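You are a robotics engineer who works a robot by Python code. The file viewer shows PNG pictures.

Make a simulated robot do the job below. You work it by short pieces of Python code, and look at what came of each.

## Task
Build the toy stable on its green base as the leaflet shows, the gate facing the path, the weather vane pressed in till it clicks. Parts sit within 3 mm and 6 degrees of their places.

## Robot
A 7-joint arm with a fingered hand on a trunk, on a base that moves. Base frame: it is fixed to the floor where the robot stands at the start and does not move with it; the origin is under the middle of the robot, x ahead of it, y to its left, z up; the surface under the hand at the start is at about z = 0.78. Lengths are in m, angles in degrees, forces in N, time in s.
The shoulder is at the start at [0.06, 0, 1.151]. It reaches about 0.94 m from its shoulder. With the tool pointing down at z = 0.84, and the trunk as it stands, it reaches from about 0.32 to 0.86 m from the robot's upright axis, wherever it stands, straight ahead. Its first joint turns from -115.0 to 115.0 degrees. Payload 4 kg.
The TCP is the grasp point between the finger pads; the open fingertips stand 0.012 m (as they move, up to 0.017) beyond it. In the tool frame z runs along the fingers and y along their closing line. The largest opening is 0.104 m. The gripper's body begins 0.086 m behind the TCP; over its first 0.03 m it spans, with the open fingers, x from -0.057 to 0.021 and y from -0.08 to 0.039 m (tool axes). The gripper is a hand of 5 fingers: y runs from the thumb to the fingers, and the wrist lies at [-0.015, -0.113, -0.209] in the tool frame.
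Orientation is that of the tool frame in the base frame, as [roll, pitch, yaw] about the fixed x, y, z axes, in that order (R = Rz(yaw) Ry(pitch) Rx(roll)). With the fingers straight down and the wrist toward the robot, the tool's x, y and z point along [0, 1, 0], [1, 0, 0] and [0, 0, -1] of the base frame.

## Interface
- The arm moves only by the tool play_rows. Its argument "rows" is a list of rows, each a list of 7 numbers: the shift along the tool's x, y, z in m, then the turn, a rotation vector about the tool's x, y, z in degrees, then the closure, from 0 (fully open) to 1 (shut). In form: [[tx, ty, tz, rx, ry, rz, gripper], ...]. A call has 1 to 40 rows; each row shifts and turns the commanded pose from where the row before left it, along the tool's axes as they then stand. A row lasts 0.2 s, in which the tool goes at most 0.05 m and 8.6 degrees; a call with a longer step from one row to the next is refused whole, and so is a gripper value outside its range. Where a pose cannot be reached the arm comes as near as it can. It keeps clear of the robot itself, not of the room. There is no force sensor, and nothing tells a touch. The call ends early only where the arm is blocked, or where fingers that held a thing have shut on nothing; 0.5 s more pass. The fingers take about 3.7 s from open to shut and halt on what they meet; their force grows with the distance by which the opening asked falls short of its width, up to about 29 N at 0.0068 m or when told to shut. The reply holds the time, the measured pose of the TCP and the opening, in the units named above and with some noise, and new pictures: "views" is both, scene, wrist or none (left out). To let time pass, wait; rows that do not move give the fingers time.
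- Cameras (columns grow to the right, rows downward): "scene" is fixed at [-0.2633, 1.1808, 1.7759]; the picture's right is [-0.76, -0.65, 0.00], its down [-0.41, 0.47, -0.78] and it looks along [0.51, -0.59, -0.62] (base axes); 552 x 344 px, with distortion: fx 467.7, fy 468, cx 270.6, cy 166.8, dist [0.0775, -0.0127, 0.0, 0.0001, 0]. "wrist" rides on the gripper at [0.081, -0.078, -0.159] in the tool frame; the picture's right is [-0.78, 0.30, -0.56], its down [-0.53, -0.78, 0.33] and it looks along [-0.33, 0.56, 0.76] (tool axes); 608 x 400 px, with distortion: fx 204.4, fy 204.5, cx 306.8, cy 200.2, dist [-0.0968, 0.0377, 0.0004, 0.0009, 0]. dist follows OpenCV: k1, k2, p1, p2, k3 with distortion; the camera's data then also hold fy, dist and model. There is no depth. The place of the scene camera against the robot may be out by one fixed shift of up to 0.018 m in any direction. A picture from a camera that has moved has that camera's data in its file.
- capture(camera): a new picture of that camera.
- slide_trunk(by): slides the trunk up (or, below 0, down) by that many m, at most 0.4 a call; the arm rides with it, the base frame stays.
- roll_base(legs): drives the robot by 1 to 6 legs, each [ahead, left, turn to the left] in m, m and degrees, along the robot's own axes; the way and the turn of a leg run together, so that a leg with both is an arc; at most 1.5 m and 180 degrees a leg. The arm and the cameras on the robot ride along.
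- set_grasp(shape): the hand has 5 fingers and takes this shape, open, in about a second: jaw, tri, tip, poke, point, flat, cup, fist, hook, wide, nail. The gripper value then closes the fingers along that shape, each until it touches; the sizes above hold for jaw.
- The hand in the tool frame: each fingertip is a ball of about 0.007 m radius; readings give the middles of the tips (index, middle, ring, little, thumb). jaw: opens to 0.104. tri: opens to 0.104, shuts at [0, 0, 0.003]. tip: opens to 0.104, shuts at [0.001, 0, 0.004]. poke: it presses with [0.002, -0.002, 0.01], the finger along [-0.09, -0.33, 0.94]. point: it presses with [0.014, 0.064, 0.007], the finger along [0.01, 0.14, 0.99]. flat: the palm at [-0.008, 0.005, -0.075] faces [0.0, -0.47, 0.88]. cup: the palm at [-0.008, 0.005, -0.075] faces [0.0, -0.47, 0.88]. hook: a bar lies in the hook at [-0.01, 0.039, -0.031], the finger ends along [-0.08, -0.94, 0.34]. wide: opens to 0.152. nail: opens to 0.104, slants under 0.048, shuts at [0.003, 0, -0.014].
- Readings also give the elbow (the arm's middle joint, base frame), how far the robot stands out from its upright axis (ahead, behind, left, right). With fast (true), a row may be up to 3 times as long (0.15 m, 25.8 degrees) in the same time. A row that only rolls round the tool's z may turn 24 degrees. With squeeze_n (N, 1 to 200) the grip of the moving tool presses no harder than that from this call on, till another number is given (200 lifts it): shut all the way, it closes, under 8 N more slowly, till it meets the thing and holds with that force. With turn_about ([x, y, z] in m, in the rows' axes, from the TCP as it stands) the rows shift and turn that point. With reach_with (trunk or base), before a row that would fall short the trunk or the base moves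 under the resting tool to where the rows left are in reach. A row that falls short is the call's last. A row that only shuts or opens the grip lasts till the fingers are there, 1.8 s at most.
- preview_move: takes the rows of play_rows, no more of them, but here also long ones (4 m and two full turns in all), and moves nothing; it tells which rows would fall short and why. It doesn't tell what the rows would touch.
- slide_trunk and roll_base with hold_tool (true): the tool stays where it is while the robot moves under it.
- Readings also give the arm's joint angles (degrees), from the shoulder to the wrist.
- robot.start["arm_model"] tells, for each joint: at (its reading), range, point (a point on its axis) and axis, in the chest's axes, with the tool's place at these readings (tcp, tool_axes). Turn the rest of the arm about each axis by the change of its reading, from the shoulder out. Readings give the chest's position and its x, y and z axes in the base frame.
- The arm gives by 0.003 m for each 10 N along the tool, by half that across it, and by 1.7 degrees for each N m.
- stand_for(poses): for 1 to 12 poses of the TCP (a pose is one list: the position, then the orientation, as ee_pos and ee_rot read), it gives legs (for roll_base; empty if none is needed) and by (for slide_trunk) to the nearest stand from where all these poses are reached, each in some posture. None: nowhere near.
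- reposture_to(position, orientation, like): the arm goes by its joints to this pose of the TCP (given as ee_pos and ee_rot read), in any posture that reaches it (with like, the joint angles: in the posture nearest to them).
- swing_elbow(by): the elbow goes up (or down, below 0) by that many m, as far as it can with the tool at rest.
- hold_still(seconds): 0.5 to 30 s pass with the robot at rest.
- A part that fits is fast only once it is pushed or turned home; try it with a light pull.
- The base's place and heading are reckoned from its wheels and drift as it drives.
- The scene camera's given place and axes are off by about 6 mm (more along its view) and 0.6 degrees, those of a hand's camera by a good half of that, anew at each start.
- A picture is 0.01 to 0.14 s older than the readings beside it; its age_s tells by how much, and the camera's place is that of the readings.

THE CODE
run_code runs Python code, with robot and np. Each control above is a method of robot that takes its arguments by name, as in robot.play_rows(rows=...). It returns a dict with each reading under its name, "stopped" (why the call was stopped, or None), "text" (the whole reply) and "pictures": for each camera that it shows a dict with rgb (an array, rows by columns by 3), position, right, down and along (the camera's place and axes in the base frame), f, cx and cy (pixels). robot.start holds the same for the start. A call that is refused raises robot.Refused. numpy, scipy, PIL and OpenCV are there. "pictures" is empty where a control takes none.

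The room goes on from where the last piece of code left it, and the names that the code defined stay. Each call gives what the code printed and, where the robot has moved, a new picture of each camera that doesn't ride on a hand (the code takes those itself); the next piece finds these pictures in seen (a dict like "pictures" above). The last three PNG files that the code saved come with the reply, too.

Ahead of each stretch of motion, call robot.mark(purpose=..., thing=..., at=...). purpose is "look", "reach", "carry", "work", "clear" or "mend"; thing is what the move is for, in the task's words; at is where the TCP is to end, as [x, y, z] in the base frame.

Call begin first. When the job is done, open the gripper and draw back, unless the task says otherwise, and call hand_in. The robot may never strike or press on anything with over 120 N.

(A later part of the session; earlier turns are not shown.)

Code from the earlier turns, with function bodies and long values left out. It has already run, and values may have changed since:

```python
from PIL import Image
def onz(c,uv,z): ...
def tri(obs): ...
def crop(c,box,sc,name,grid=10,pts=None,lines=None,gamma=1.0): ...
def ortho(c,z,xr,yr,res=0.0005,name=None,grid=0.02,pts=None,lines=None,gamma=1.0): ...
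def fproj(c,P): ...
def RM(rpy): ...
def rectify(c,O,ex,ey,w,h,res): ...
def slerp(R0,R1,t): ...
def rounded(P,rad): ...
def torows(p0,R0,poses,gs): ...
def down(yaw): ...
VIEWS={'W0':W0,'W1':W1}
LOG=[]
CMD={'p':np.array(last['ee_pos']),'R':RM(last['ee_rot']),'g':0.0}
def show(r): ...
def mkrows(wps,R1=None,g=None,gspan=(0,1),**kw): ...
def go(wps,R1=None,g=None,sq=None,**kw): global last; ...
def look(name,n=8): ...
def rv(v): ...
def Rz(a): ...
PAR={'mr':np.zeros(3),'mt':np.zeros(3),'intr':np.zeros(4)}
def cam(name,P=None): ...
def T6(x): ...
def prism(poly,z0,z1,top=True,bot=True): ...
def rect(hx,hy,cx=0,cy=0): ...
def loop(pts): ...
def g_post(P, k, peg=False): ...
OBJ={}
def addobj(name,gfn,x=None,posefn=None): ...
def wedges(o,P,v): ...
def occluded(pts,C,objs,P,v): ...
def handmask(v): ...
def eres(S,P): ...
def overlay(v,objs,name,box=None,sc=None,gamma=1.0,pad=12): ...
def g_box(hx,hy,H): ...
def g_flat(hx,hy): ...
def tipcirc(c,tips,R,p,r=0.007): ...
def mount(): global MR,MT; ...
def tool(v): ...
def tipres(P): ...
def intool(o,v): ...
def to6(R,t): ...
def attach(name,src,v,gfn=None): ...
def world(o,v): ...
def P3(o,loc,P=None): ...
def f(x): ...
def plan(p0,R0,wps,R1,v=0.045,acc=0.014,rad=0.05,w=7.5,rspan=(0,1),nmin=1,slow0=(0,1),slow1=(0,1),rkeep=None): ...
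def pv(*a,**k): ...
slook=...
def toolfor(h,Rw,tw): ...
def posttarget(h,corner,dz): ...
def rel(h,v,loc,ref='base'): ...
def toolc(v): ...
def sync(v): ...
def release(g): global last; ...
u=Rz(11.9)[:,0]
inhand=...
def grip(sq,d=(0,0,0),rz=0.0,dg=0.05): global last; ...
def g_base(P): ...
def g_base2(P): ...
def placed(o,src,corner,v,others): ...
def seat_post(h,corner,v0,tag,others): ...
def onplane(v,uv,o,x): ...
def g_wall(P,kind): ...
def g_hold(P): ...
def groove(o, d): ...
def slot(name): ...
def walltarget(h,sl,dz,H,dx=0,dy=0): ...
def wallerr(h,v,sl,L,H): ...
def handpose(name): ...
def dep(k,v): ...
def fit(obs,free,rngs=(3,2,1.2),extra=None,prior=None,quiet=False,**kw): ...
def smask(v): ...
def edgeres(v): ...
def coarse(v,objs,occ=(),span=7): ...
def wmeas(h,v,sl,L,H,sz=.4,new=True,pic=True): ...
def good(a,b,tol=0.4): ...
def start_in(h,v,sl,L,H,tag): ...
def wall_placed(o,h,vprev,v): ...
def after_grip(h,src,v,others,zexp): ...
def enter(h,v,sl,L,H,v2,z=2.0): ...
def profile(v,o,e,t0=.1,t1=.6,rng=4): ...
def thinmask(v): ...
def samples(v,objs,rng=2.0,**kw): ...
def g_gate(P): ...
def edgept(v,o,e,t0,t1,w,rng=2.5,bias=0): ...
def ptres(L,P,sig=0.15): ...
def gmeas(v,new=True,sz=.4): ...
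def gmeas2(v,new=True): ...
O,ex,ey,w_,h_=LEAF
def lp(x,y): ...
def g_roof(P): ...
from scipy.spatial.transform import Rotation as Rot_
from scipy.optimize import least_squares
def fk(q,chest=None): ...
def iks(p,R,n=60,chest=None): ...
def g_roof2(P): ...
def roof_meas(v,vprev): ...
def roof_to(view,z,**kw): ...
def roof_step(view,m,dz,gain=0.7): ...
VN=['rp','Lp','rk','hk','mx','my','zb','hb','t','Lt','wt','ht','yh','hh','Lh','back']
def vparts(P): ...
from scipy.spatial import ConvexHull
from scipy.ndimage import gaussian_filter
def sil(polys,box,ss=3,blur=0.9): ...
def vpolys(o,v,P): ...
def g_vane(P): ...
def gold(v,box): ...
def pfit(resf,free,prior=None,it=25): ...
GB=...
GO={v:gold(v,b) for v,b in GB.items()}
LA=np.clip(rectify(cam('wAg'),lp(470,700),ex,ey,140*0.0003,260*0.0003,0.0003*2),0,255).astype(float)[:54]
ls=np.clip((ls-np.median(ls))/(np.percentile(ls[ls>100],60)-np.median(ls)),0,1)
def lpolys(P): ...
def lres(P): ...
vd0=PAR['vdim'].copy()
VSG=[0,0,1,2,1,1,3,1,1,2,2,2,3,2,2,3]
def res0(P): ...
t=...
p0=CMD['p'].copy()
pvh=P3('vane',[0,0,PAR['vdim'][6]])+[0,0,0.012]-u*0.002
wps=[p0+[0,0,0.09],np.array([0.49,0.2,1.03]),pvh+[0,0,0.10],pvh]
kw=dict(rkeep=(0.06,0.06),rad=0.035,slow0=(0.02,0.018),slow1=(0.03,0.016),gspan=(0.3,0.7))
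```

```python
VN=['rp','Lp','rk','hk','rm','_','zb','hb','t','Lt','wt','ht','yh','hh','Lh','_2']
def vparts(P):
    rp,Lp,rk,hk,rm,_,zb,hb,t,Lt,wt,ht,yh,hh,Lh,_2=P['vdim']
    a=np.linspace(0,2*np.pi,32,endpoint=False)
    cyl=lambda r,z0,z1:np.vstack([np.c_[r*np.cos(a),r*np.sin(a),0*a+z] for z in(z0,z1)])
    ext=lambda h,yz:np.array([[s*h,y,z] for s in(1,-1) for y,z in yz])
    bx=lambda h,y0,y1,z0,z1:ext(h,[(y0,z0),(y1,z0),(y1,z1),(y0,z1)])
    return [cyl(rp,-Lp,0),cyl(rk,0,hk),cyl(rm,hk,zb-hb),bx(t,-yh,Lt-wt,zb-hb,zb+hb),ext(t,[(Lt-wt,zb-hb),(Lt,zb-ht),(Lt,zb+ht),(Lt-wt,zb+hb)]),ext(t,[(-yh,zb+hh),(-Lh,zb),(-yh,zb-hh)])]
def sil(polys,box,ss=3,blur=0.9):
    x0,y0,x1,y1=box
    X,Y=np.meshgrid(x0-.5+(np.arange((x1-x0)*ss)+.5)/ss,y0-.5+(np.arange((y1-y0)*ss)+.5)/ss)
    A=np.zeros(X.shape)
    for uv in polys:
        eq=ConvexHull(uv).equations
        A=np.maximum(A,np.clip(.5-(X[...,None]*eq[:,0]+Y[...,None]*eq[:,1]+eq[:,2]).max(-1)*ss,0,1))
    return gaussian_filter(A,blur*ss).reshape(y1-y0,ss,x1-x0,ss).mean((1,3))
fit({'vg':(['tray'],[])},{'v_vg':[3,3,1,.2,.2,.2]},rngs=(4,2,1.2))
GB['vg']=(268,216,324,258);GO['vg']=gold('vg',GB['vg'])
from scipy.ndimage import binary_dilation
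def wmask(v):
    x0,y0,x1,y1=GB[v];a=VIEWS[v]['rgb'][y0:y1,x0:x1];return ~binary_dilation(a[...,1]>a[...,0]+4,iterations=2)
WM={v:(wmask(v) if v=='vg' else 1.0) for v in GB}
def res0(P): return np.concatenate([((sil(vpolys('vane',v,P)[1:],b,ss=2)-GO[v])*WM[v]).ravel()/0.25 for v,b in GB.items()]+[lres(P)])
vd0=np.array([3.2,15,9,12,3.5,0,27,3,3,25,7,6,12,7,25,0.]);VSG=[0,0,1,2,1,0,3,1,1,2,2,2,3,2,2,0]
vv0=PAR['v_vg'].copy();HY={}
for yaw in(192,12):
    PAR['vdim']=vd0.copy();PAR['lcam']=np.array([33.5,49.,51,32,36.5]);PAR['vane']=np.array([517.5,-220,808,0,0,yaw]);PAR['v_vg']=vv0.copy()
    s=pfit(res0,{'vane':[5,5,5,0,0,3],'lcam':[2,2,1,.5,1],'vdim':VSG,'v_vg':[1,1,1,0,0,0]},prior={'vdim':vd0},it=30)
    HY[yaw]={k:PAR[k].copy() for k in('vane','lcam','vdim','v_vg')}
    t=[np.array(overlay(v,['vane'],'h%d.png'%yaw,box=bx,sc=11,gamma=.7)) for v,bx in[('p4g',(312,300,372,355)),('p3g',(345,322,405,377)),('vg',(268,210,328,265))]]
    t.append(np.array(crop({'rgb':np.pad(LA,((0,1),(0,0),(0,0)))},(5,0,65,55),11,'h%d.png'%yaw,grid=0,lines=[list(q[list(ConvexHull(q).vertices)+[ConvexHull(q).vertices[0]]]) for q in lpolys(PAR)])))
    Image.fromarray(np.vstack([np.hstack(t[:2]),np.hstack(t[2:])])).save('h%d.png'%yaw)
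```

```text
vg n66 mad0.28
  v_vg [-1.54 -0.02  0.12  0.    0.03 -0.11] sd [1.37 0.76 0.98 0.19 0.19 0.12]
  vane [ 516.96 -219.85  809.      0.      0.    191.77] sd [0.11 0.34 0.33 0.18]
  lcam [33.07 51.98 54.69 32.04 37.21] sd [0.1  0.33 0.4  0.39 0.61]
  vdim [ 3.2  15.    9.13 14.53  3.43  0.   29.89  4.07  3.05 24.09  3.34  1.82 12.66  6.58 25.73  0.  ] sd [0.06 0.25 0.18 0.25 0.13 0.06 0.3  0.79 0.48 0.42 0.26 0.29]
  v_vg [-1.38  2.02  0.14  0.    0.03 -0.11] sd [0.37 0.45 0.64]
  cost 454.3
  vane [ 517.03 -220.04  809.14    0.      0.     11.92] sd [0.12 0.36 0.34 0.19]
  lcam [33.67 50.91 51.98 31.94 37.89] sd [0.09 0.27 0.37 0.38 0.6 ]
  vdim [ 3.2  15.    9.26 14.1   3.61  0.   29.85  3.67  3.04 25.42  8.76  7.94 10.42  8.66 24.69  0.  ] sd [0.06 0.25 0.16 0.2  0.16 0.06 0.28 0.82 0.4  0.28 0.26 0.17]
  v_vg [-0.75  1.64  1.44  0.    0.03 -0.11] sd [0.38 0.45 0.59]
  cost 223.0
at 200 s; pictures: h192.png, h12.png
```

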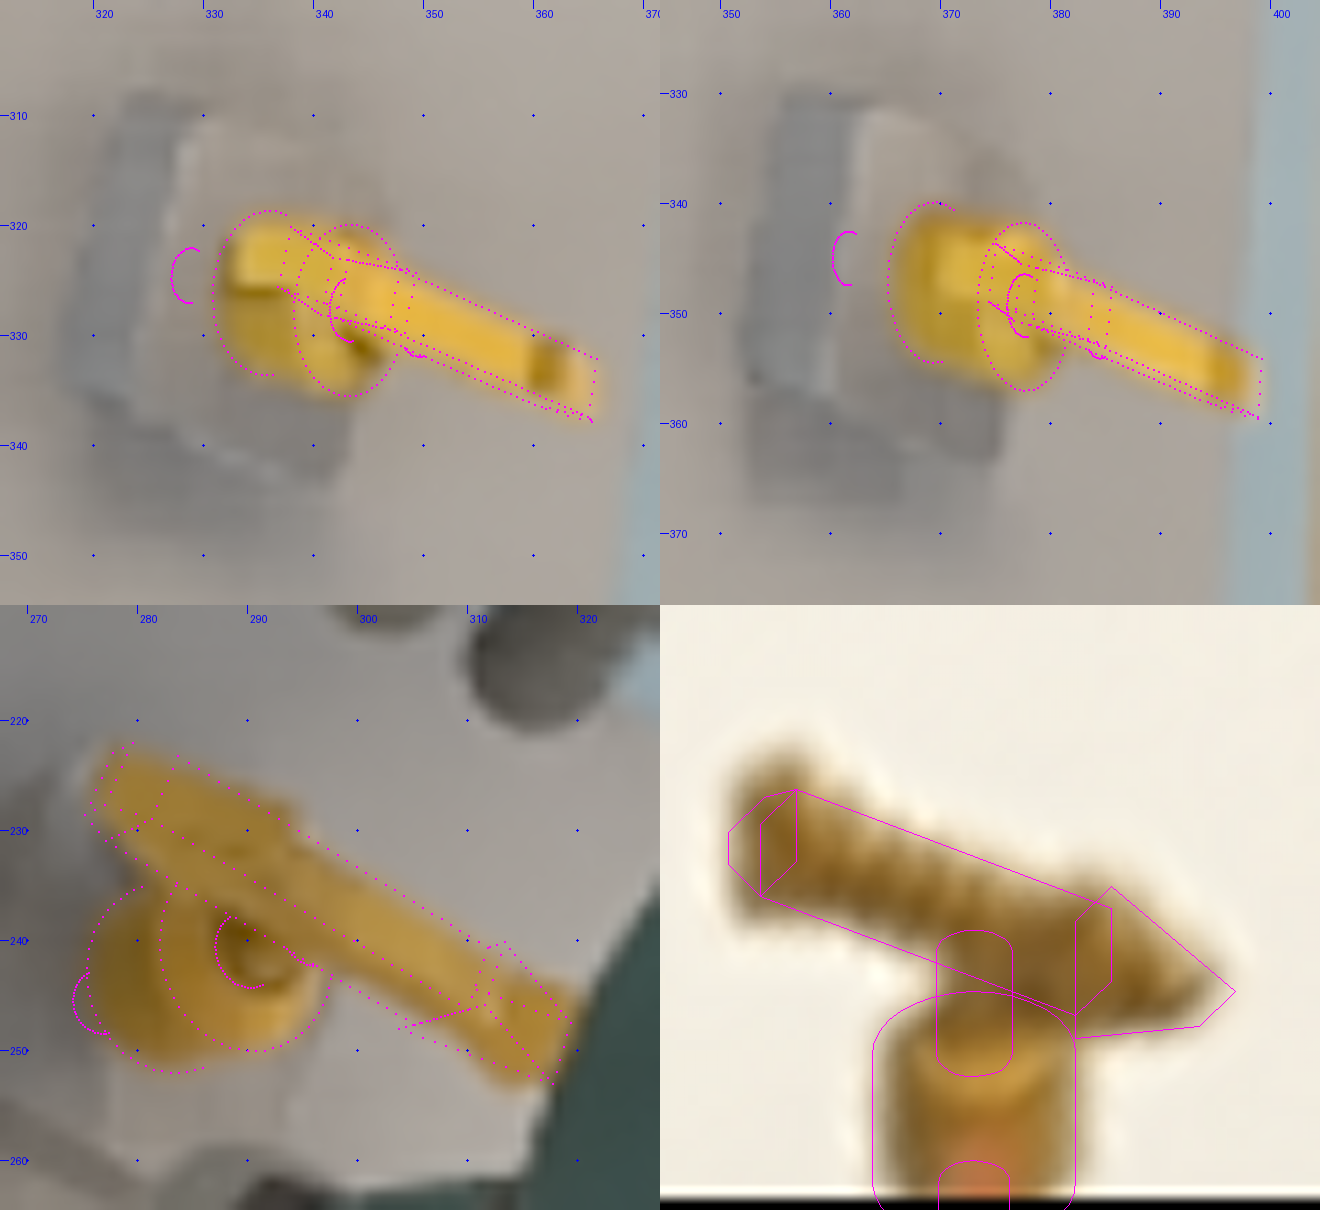

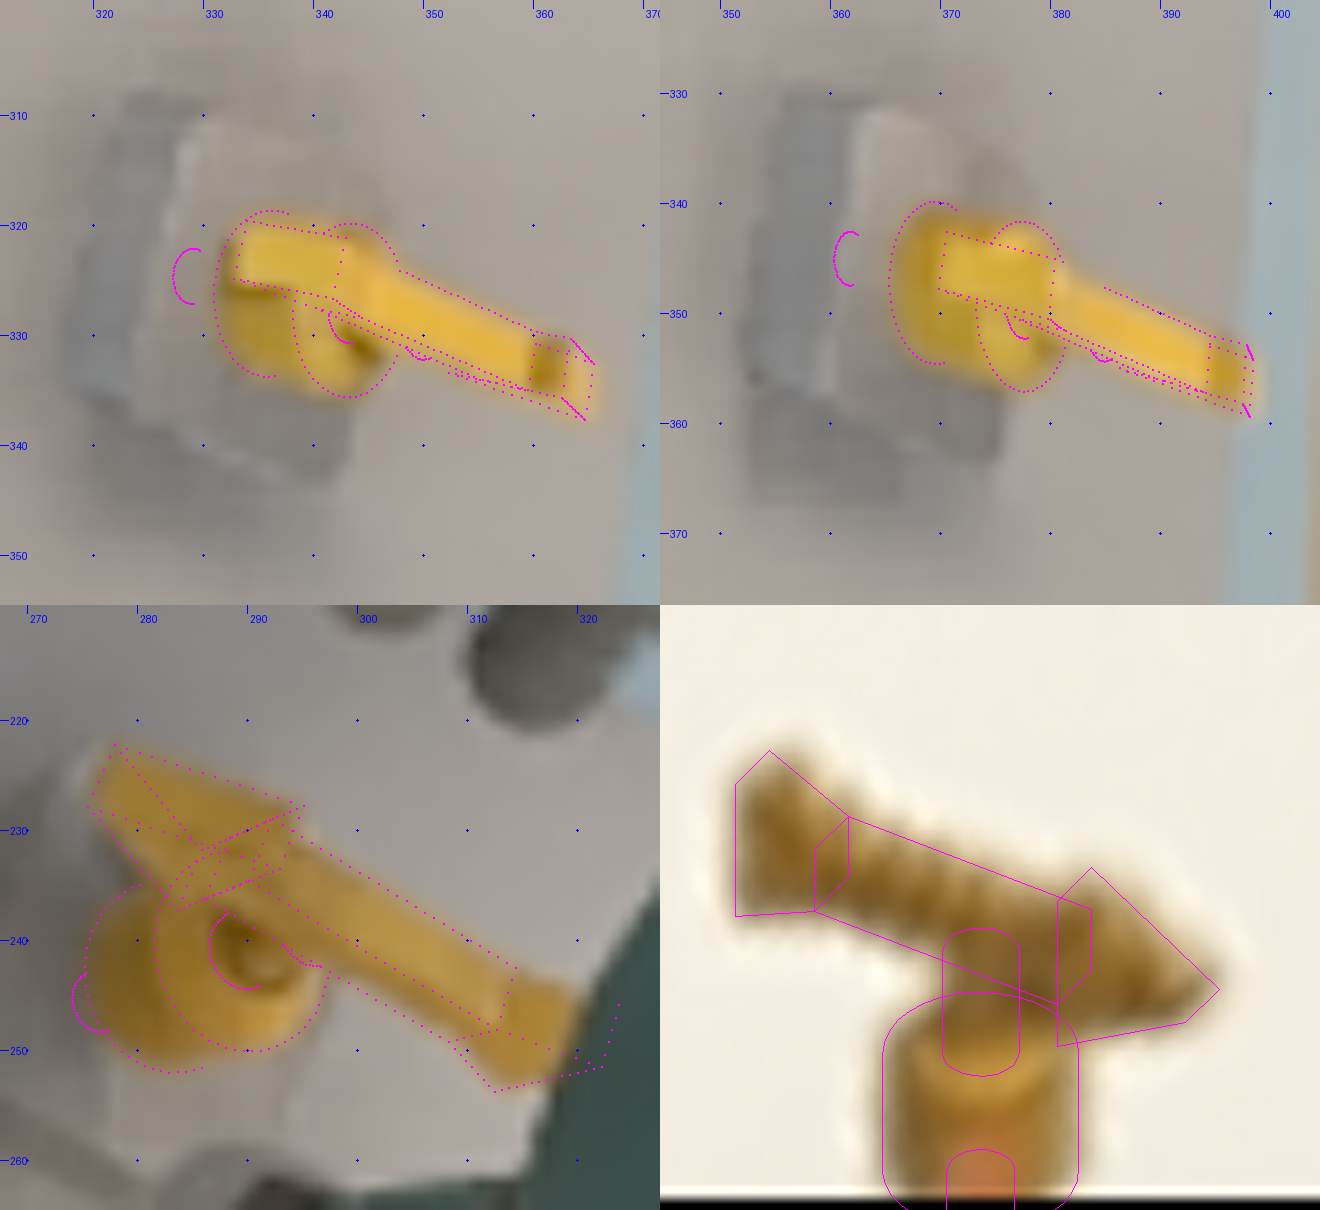

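```python
for v in ['p2g','p2c','c2b','p4c','c4b','wAg','wAc','wA1','gg','gc','g1','g6','fg','fc','f1','f4','vg']:
    print(v,(VIEWS[v]['tips'][[0,1,4]]*1e3).round(1).tolist())
print(inhand('vane','vg'))
sync('vg');p0=CMD['p'].copy();R0=CMD['R'].copy()
pe=P3('vane',[0,0,29.85+3.6])+u*0.0015
y0_=Rot_.from_matrix(R0).as_euler('xyz',degrees=True)[2]
top=np.r_[P3('vane',[0,0,0])[:2],0.880]
poses=[(p0+[0,0,0.008],R0),(p0+[0,0,0.022],down(y0_+2)),(top,down(y0_+10))]
for y_ in np.linspace(y0_+10,92,12)[1:]:poses.append((top,down(y_)))
poses+=[(np.r_[pe[:2],0.870],down(100)),(np.r_[pe[:2],0.857],down(102)),(pe+[0,0,0.004],down(102)),(pe,down(102))]
rows=torows(p0,R0,poses,[0.56]*len(poses))
rows=[[0.0 if abs(x)<1e-7 else x for x in r_] for r_ in rows]
print(np.round(rows,4))
print(robot.preview_move(rows=rows)['text'])
```

```text
p2g [[8.5, 35.3, 3.9], [-8.9, 36.1, 4.4], [0.5, -36.7, 2.9]]
p2c [[9.2, 18.7, 3.4], [-8.8, 18.6, 4.6], [-0.3, -20.8, 3.6]]
c2b [[9.2, 18.7, 3.4], [-7.8, 19.5, 4.3], [-0.1, -21.2, 3.6]]
p4c [[8.8, 19.1, 4.1], [-9.8, 17.4, 4.3], [1.5, -21.2, 3.6]]
c4b [[8.8, 19.1, 4.1], [-9.8, 17.4, 4.3], [0.3, -20.8, 3.3]]
wAg [[9.1, 25.3, 4.3], [-8.5, 25.0, 3.0], [0.5, -25.4, 3.3]]
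wAc [[10.5, 6.1, 4.3], [-8.1, 5.6, 3.1], [0.2, -12.1, 3.3]]
wA1 [[8.6, 4.4, 4.7], [-8.8, 5.7, 3.0], [-0.2, -10.7, 1.5]]
gg [[9.5, 25.4, 5.0], [-8.2, 25.4, 3.0], [0.9, -26.5, 3.5]]
gc [[9.1, 6.8, 4.2], [-8.6, 7.8, 3.5], [0.2, -10.3, 3.4]]
g1 [[8.7, 7.2, 4.7], [-9.2, 7.2, 2.8], [-0.2, -9.5, 1.2]]
g6 [[8.7, 7.2, 4.7], [-5.7, 7.3, 3.4], [-0.6, -9.7, 3.1]]
fg [[9.8, 41.0, 4.5], [-8.6, 40.9, 4.5], [0.3, -40.4, 3.3]]
fc [[8.7, 20.7, 3.8], [-9.6, 21.7, 3.6], [0.1, -24.2, 3.4]]
f1 [[7.7, 20.5, 3.7], [-8.8, 20.7, 3.8], [-1.7, -23.2, 2.9]]
f4 [[7.7, 20.5, 3.7], [-8.8, 20.7, 3.8], [-1.7, -23.2, 2.9]]
vg [[9.3, 29.6, 3.6], [-8.6, 30.0, 3.8], [-0.8, -31.1, 3.0]]
[  -0.76   -0.2   -36.98    0.44    0.32 -179.96]
[[ -0.0001   0.      -0.008    0.       0.       0.       0.56  ]
 [ -0.0001   0.0001  -0.014    0.3082   0.4503  -1.9988   0.56  ]
 [ -0.0005  -0.0006  -0.0119   0.       0.      -8.       0.56  ]
 [  0.       0.       0.       0.       0.     -14.5566   0.56  ]
 [  0.       0.       0.       0.       0.     -14.5566   0.56  ]
 [  0.       0.       0.       0.       0.     -14.5566   0.56  ]
 [  0.       0.       0.       0.       0.     -14.5566   0.56  ]
 [  0.       0.       0.       0.       0.     -14.5566   0.56  ]
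 [  0.       0.       0.       0.       0.     -14.5566   0.56  ]
 [  0.       0.       0.       0.       0.     -14.5566   0.56  ]
 [  0.       0.       0.       0.       0.     -14.5566   0.56  ]
 [  0.       0.       0.       0.       0.     -14.5566   0.56  ]
 [  0.       0.       0.       0.       0.     -14.5566   0.56  ]
 [  0.       0.       0.       0.       0.     -14.5566   0.56  ]
 [  0.0003   0.0015   0.01     0.       0.      -8.       0.56  ]
 [  0.       0.       0.013    0.       0.      -2.       0.56  ]
 [  0.       0.       0.0104   0.       0.       0.       0.56  ]
 [  0.       0.       0.004    0.       0.       0.       0.56  ]]
every row is in reach
fingertips at the last pose, as now bent (base frame): [[0.547, -0.204, 0.836], [0.551, -0.221, 0.836], [0.518, -0.245, 0.896], [0.519, -0.256, 0.902], [0.49, -0.226, 0.837]]
at 200 s; pictures: scene
```

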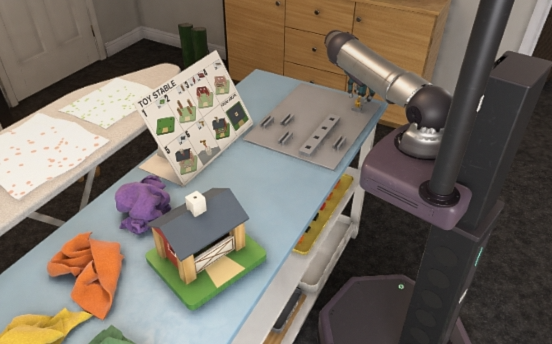

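```python
pe=P3('vane',[0,0,22.5])+u*0.0015
poses=poses[:-4]+[(np.r_[pe[:2],0.870],down(100)),(np.r_[pe[:2],0.857],down(102)),(np.r_[pe[:2],0.844],down(102)),(pe+[0,0,0.004],down(102)),(pe,down(102))]
rows=torows(p0,R0,poses,[0.56]*len(poses));rows=[[0.0 if abs(x)<1e-7 else x for x in r_] for r_ in rows]
txt=robot.preview_move(rows=rows)['text'];print(txt)
if txt.startswith('every row'):
    robot.mark(purpose='mend',thing='weather vane',at=pe.tolist())
    r=robot.play_rows(rows=rows);CMD.update(p=pe,R=down(102),g=0.56);last=r;LOG.append((dict(CMD),r));show(r)
    look('vg2',12);slook('Svg2','vg2',8)
    overlay('vg2',['vane'],'a.png',pad=25,gamma=.8)
    crop(cam('vg2'),(0,0,608,400),2,'b.png',grid=50)
    crop(cam('vg2'),(255,200,335,280),12,'c.png',grid=10)
```

```text
every row is in reach
fingertips at the last pose, as now bent (base frame): [[0.547, -0.204, 0.825], [0.551, -0.221, 0.825], [0.518, -0.245, 0.885], [0.52, -0.256, 0.891], [0.49, -0.226, 0.826]]
t 204.7 pos [0.5198, -0.2197, 0.8297] rot [179.9, -0.2, 102.1] w 0.0462 stop None err mm [ 1.3  0.  -1.9] rot err [ 0.22 -0.06  0.1 ]
  q [85.8, 81.6, 58.6, 74.0, -37.4, 34.1, -54.4] elbow [0.1058, -0.1618, 1.1976] chest [0.0315, 0.1858, 1.1501]
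at 205 s; pictures: scene, a.png, b.png, c.png
```

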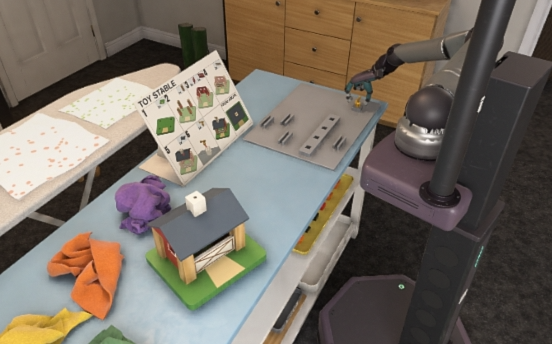

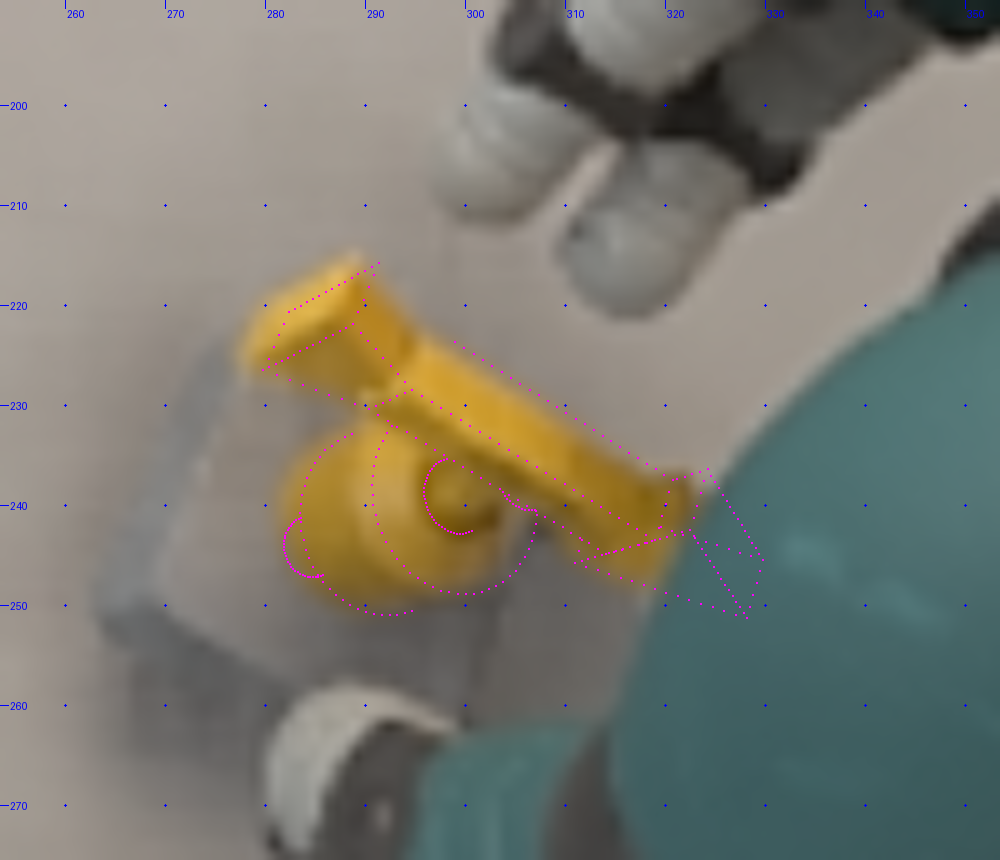

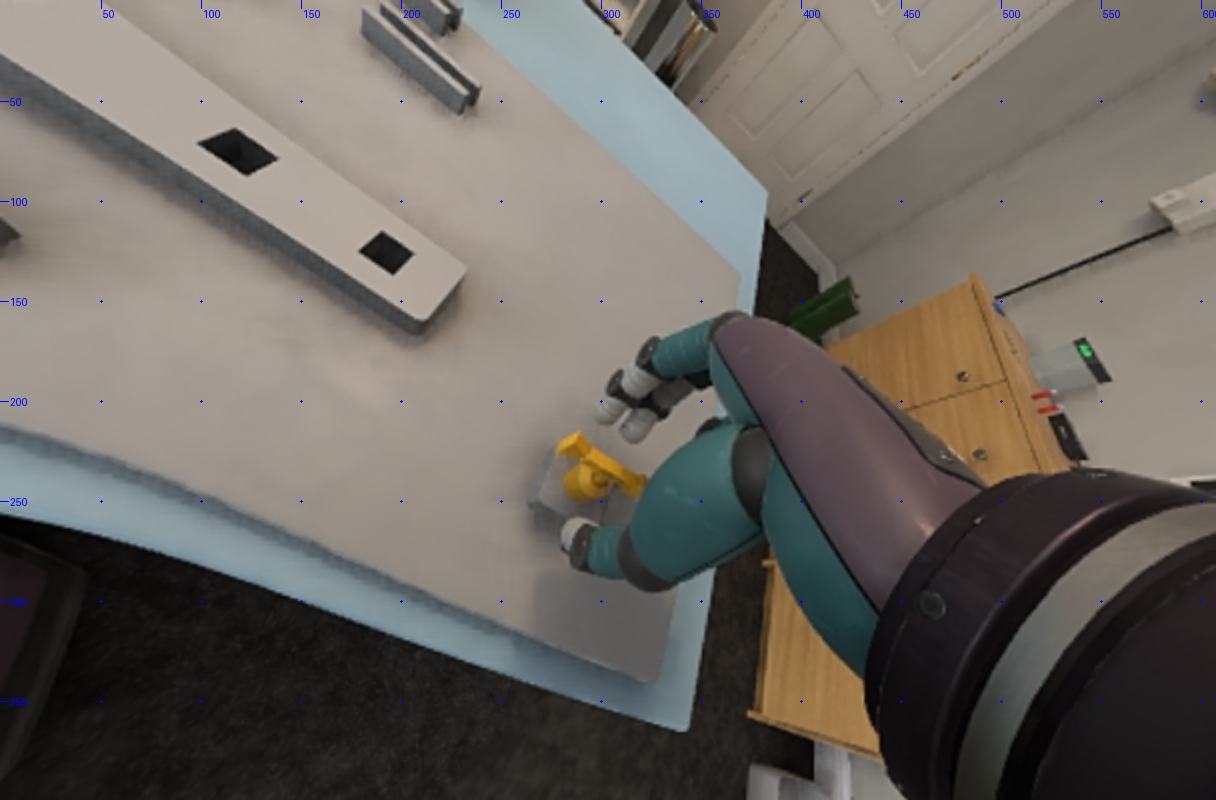

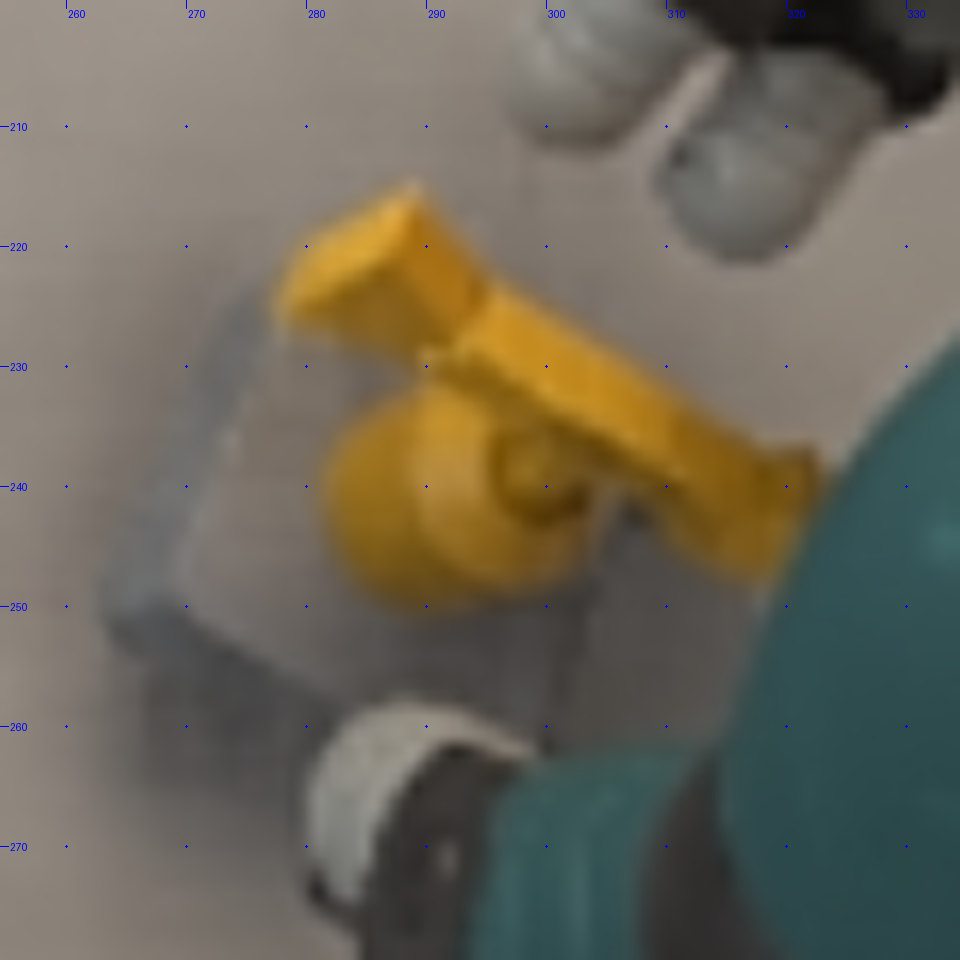

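```python
def g_holes(P):
    return np.array(loop([(x,y,0) for x,y in rect(8.5,8.5)]),float)*1e-3,np.array([[[-1,-1,-20],[1,1,-19]]],float)*1e-3
for k_ in('t2','t3','t4'):addobj('H'+k_,g_holes,np.r_[PAR[k_][:2],808.8,0,0,12])
PAR['vhold']=np.array([19.,17.])
addobj('VH',lambda P:g_box(P['vhold'][0],P['vhold'][0],P['vhold'][1]),posefn=lambda P,v:T6(P['vane']))
fit({'vg2':(['tray','Ht3','Ht4'],[])},{'v_vg2':[3,3,2,.2,.2,.2]},rngs=(4,2,1.2))
fit({'vg':(['tray','Ht2','Ht3','Ht4'],[])},{'v_vg':[3,3,2,.2,.2,.2]},rngs=(4,2,1.2))
GB['vg2']=(271,209,328,257);GO['vg2']=gold('vg2',GB['vg2']);WM['vg2']=wmask('vg2')
s=pfit(res0,{'vane':[5,5,5,0,0,3],'lcam':[2,2,1,.5,1],'vdim':VSG,'v_vg':[.7,.7,.7,0,0,0],'v_vg2':[.7,.7,.7,0,0,0]},prior={'vdim':vd0},it=30)
print(inhand('vane','vg'),inhand('vane','vg2'))
overlay('vg2',['vane','VH'],'a.png',pad=12,gamma=.8)
overlay('vg2',['tray','Ht3','Ht4'],'b.png',gamma=.8)
overlay('vg',['vane','VH'],'c.png',pad=12,gamma=.7)
```

```text
vg2 n226 mad0.26
  v_vg2 [ 1.6  -1.    0.09 -0.    0.04  0.  ] sd [0.26 0.47 0.38 0.11 0.07 0.06]
vg n122 mad0.30
  v_vg [-2.16  0.89  1.25 -0.23 -0.05 -0.12] sd [0.8  0.52 0.62 0.12 0.19 0.1 ]
  vane [ 517.02 -220.    809.12    0.      0.     11.83] sd [0.09 0.27 0.26 0.14]
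  lcam [33.71 50.89 52.11 31.78 38.53] sd [0.09 0.26 0.29 0.37 0.6 ]
  vdim [ 3.2  15.    9.18 14.11  3.69  0.   30.03  3.61  3.01 25.53  9.16  8.2  10.78  8.28 24.57  0.  ] sd [0.05 0.24 0.15 0.17 0.13 0.06 0.15 0.66 0.27 0.23 0.23 0.16]
  v_vg [-1.31  2.55  1.39 -0.23 -0.05 -0.12] sd [0.29 0.33 0.47]
  v_vg2 [ 0.69 -1.81  0.97 -0.    0.04  0.  ] sd [0.27 0.26 0.46]
  cost 269.4
[ -0.99  -0.05 -36.57   0.2    0.28 179.96] [ -1.76   0.43 -21.06  -0.03   0.09  -0.37]
at 205 s; pictures: a.png, b.png, c.png
```

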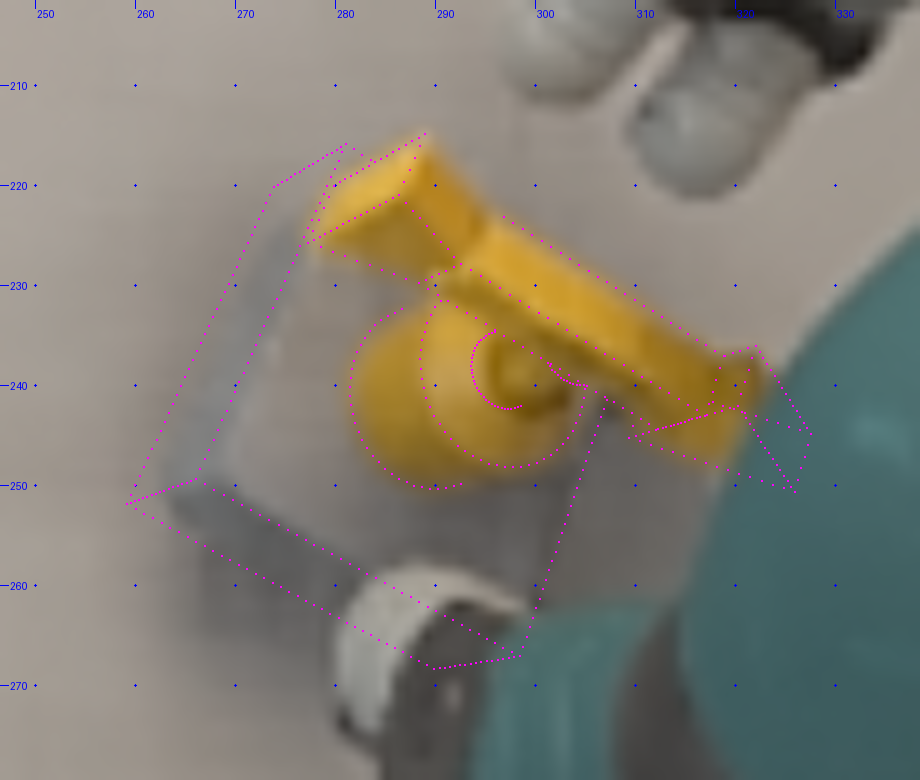

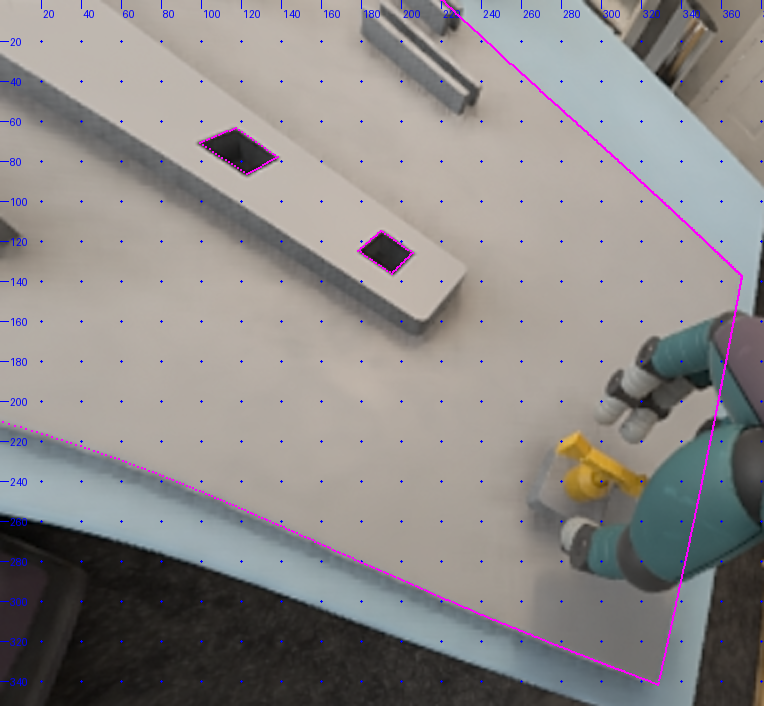

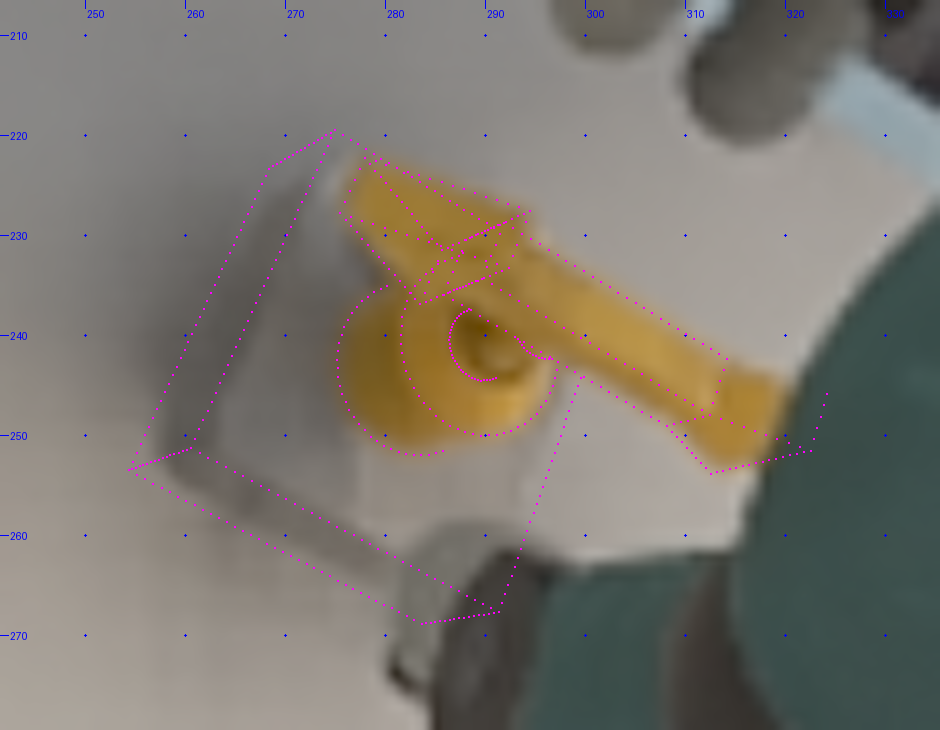

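```python
def tipcirc(v,tips=None,rad=0.007):
    R_,p_=toolc(v);c=cam(v);L=[]
    for t_ in (VIEWS[v]['tips'][[0,1,4]] if tips is None else tips):
        C=p_+R_@t_;d_=C-c['position'];d_/=np.linalg.norm(d_);e1=np.cross(d_,[0,0,1.]);e1/=np.linalg.norm(e1);e2=np.cross(d_,e1)
        a=np.linspace(0,2*np.pi,40);L.append(list(fproj(c,C+rad*(np.cos(a)[:,None]*e1+np.sin(a)[:,None]*e2))))
    return L
tp=(VIEWS['vg']['tips']+VIEWS['vg2']['tips'])[[0,1,4]]/2;print(tp*1e3)
allt=np.array([VIEWS[v]['tips'][[0,1,4]] for v in ['p2g','p3g','p4g','wAg','wBg','wCg','gg','fg','vg','vg2','r1','r2','r3','r4','r5','r6','r7','r8','r9']]);print(allt.mean(0)*1e3,allt.std(0)*1e3)
tp[:,[0,2]]=allt.mean(0)[:,[0,2]]
crop(cam('vg2'),(265,190,345,285),11,'a.png',lines=tipcirc('vg2',tp))
crop(cam('vg'),(265,190,345,285),11,'b.png',lines=tipcirc('vg',tp),gamma=.7)
```

```text
[[  9.3  29.6   3.6]
 [ -8.6  30.    3.8]
 [ -0.8 -31.1   3. ]]
[[  9.0895  29.9      4.0053]
 [ -8.7105  30.1421   3.7842]
 [ -0.1368 -30.8789   3.0368]] [[0.3919 4.9096 0.4261]
 [0.5656 4.988  0.6722]
 [0.4726 4.8955 0.4068]]
at 205 s; pictures: a.png, b.png
```

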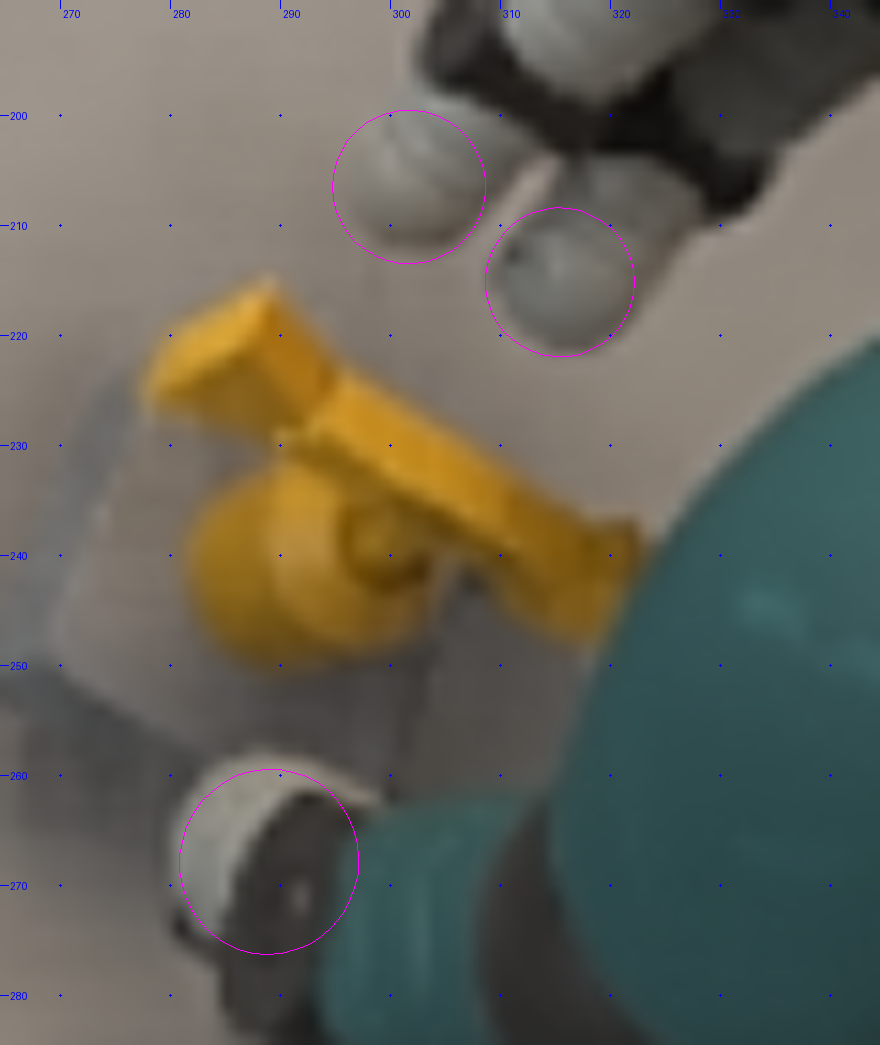

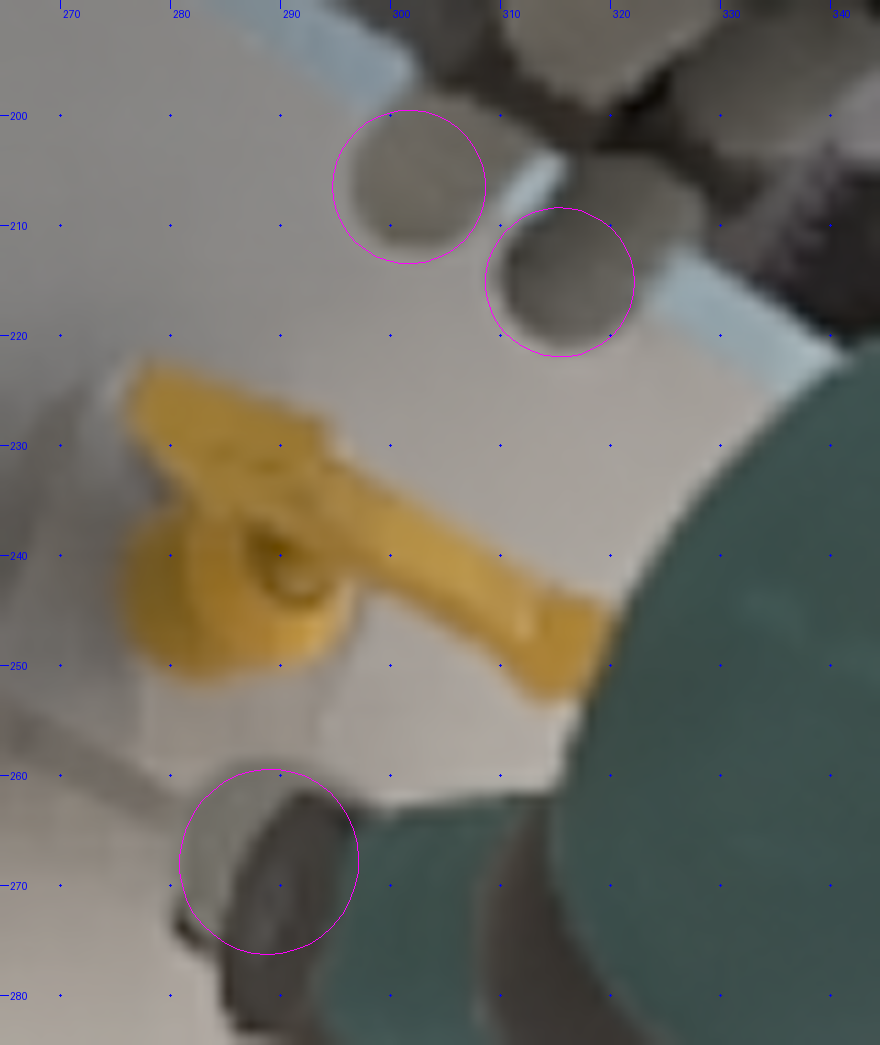

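```python
sync('vg2')
tgt=CMD['p']+CMD['R']@np.array([0.0003,-0.0002,0.0074])
robot.mark(purpose='reach',thing='weather vane',at=tgt.tolist())
r=grip(14,(0.0003,-0.0002,0.0074),rz=0.3)
look('vc',12);attach('hV','vane','vc')
crop(cam('vc'),(265,195,345,275),12,'a.png',lines=tipcirc('vc'))
crop(cam('vc'),(265,195,345,275),12,'b.png')
```

```text
t 207.0 pos [0.5184, -0.2159, 0.8228] rot [179.9, -0.2, 102.1] w 0.0085 stop None err mm [-0.2  3.9  0. ] rot err [0.17 0.02 0.2 ]
  q [85.8, 82.2, 58.2, 74.0, -37.6, 33.6, -54.8] elbow [0.1068, -0.1583, 1.1948] chest [0.0315, 0.1857, 1.1501]
  tips [[0.0091, 0.0064, 0.0038], [-0.0106, 0.0106, 0.0039], [-0.0004, -0.0141, 0.0032]]
at 207 s; pictures: scene, a.png, b.png
```

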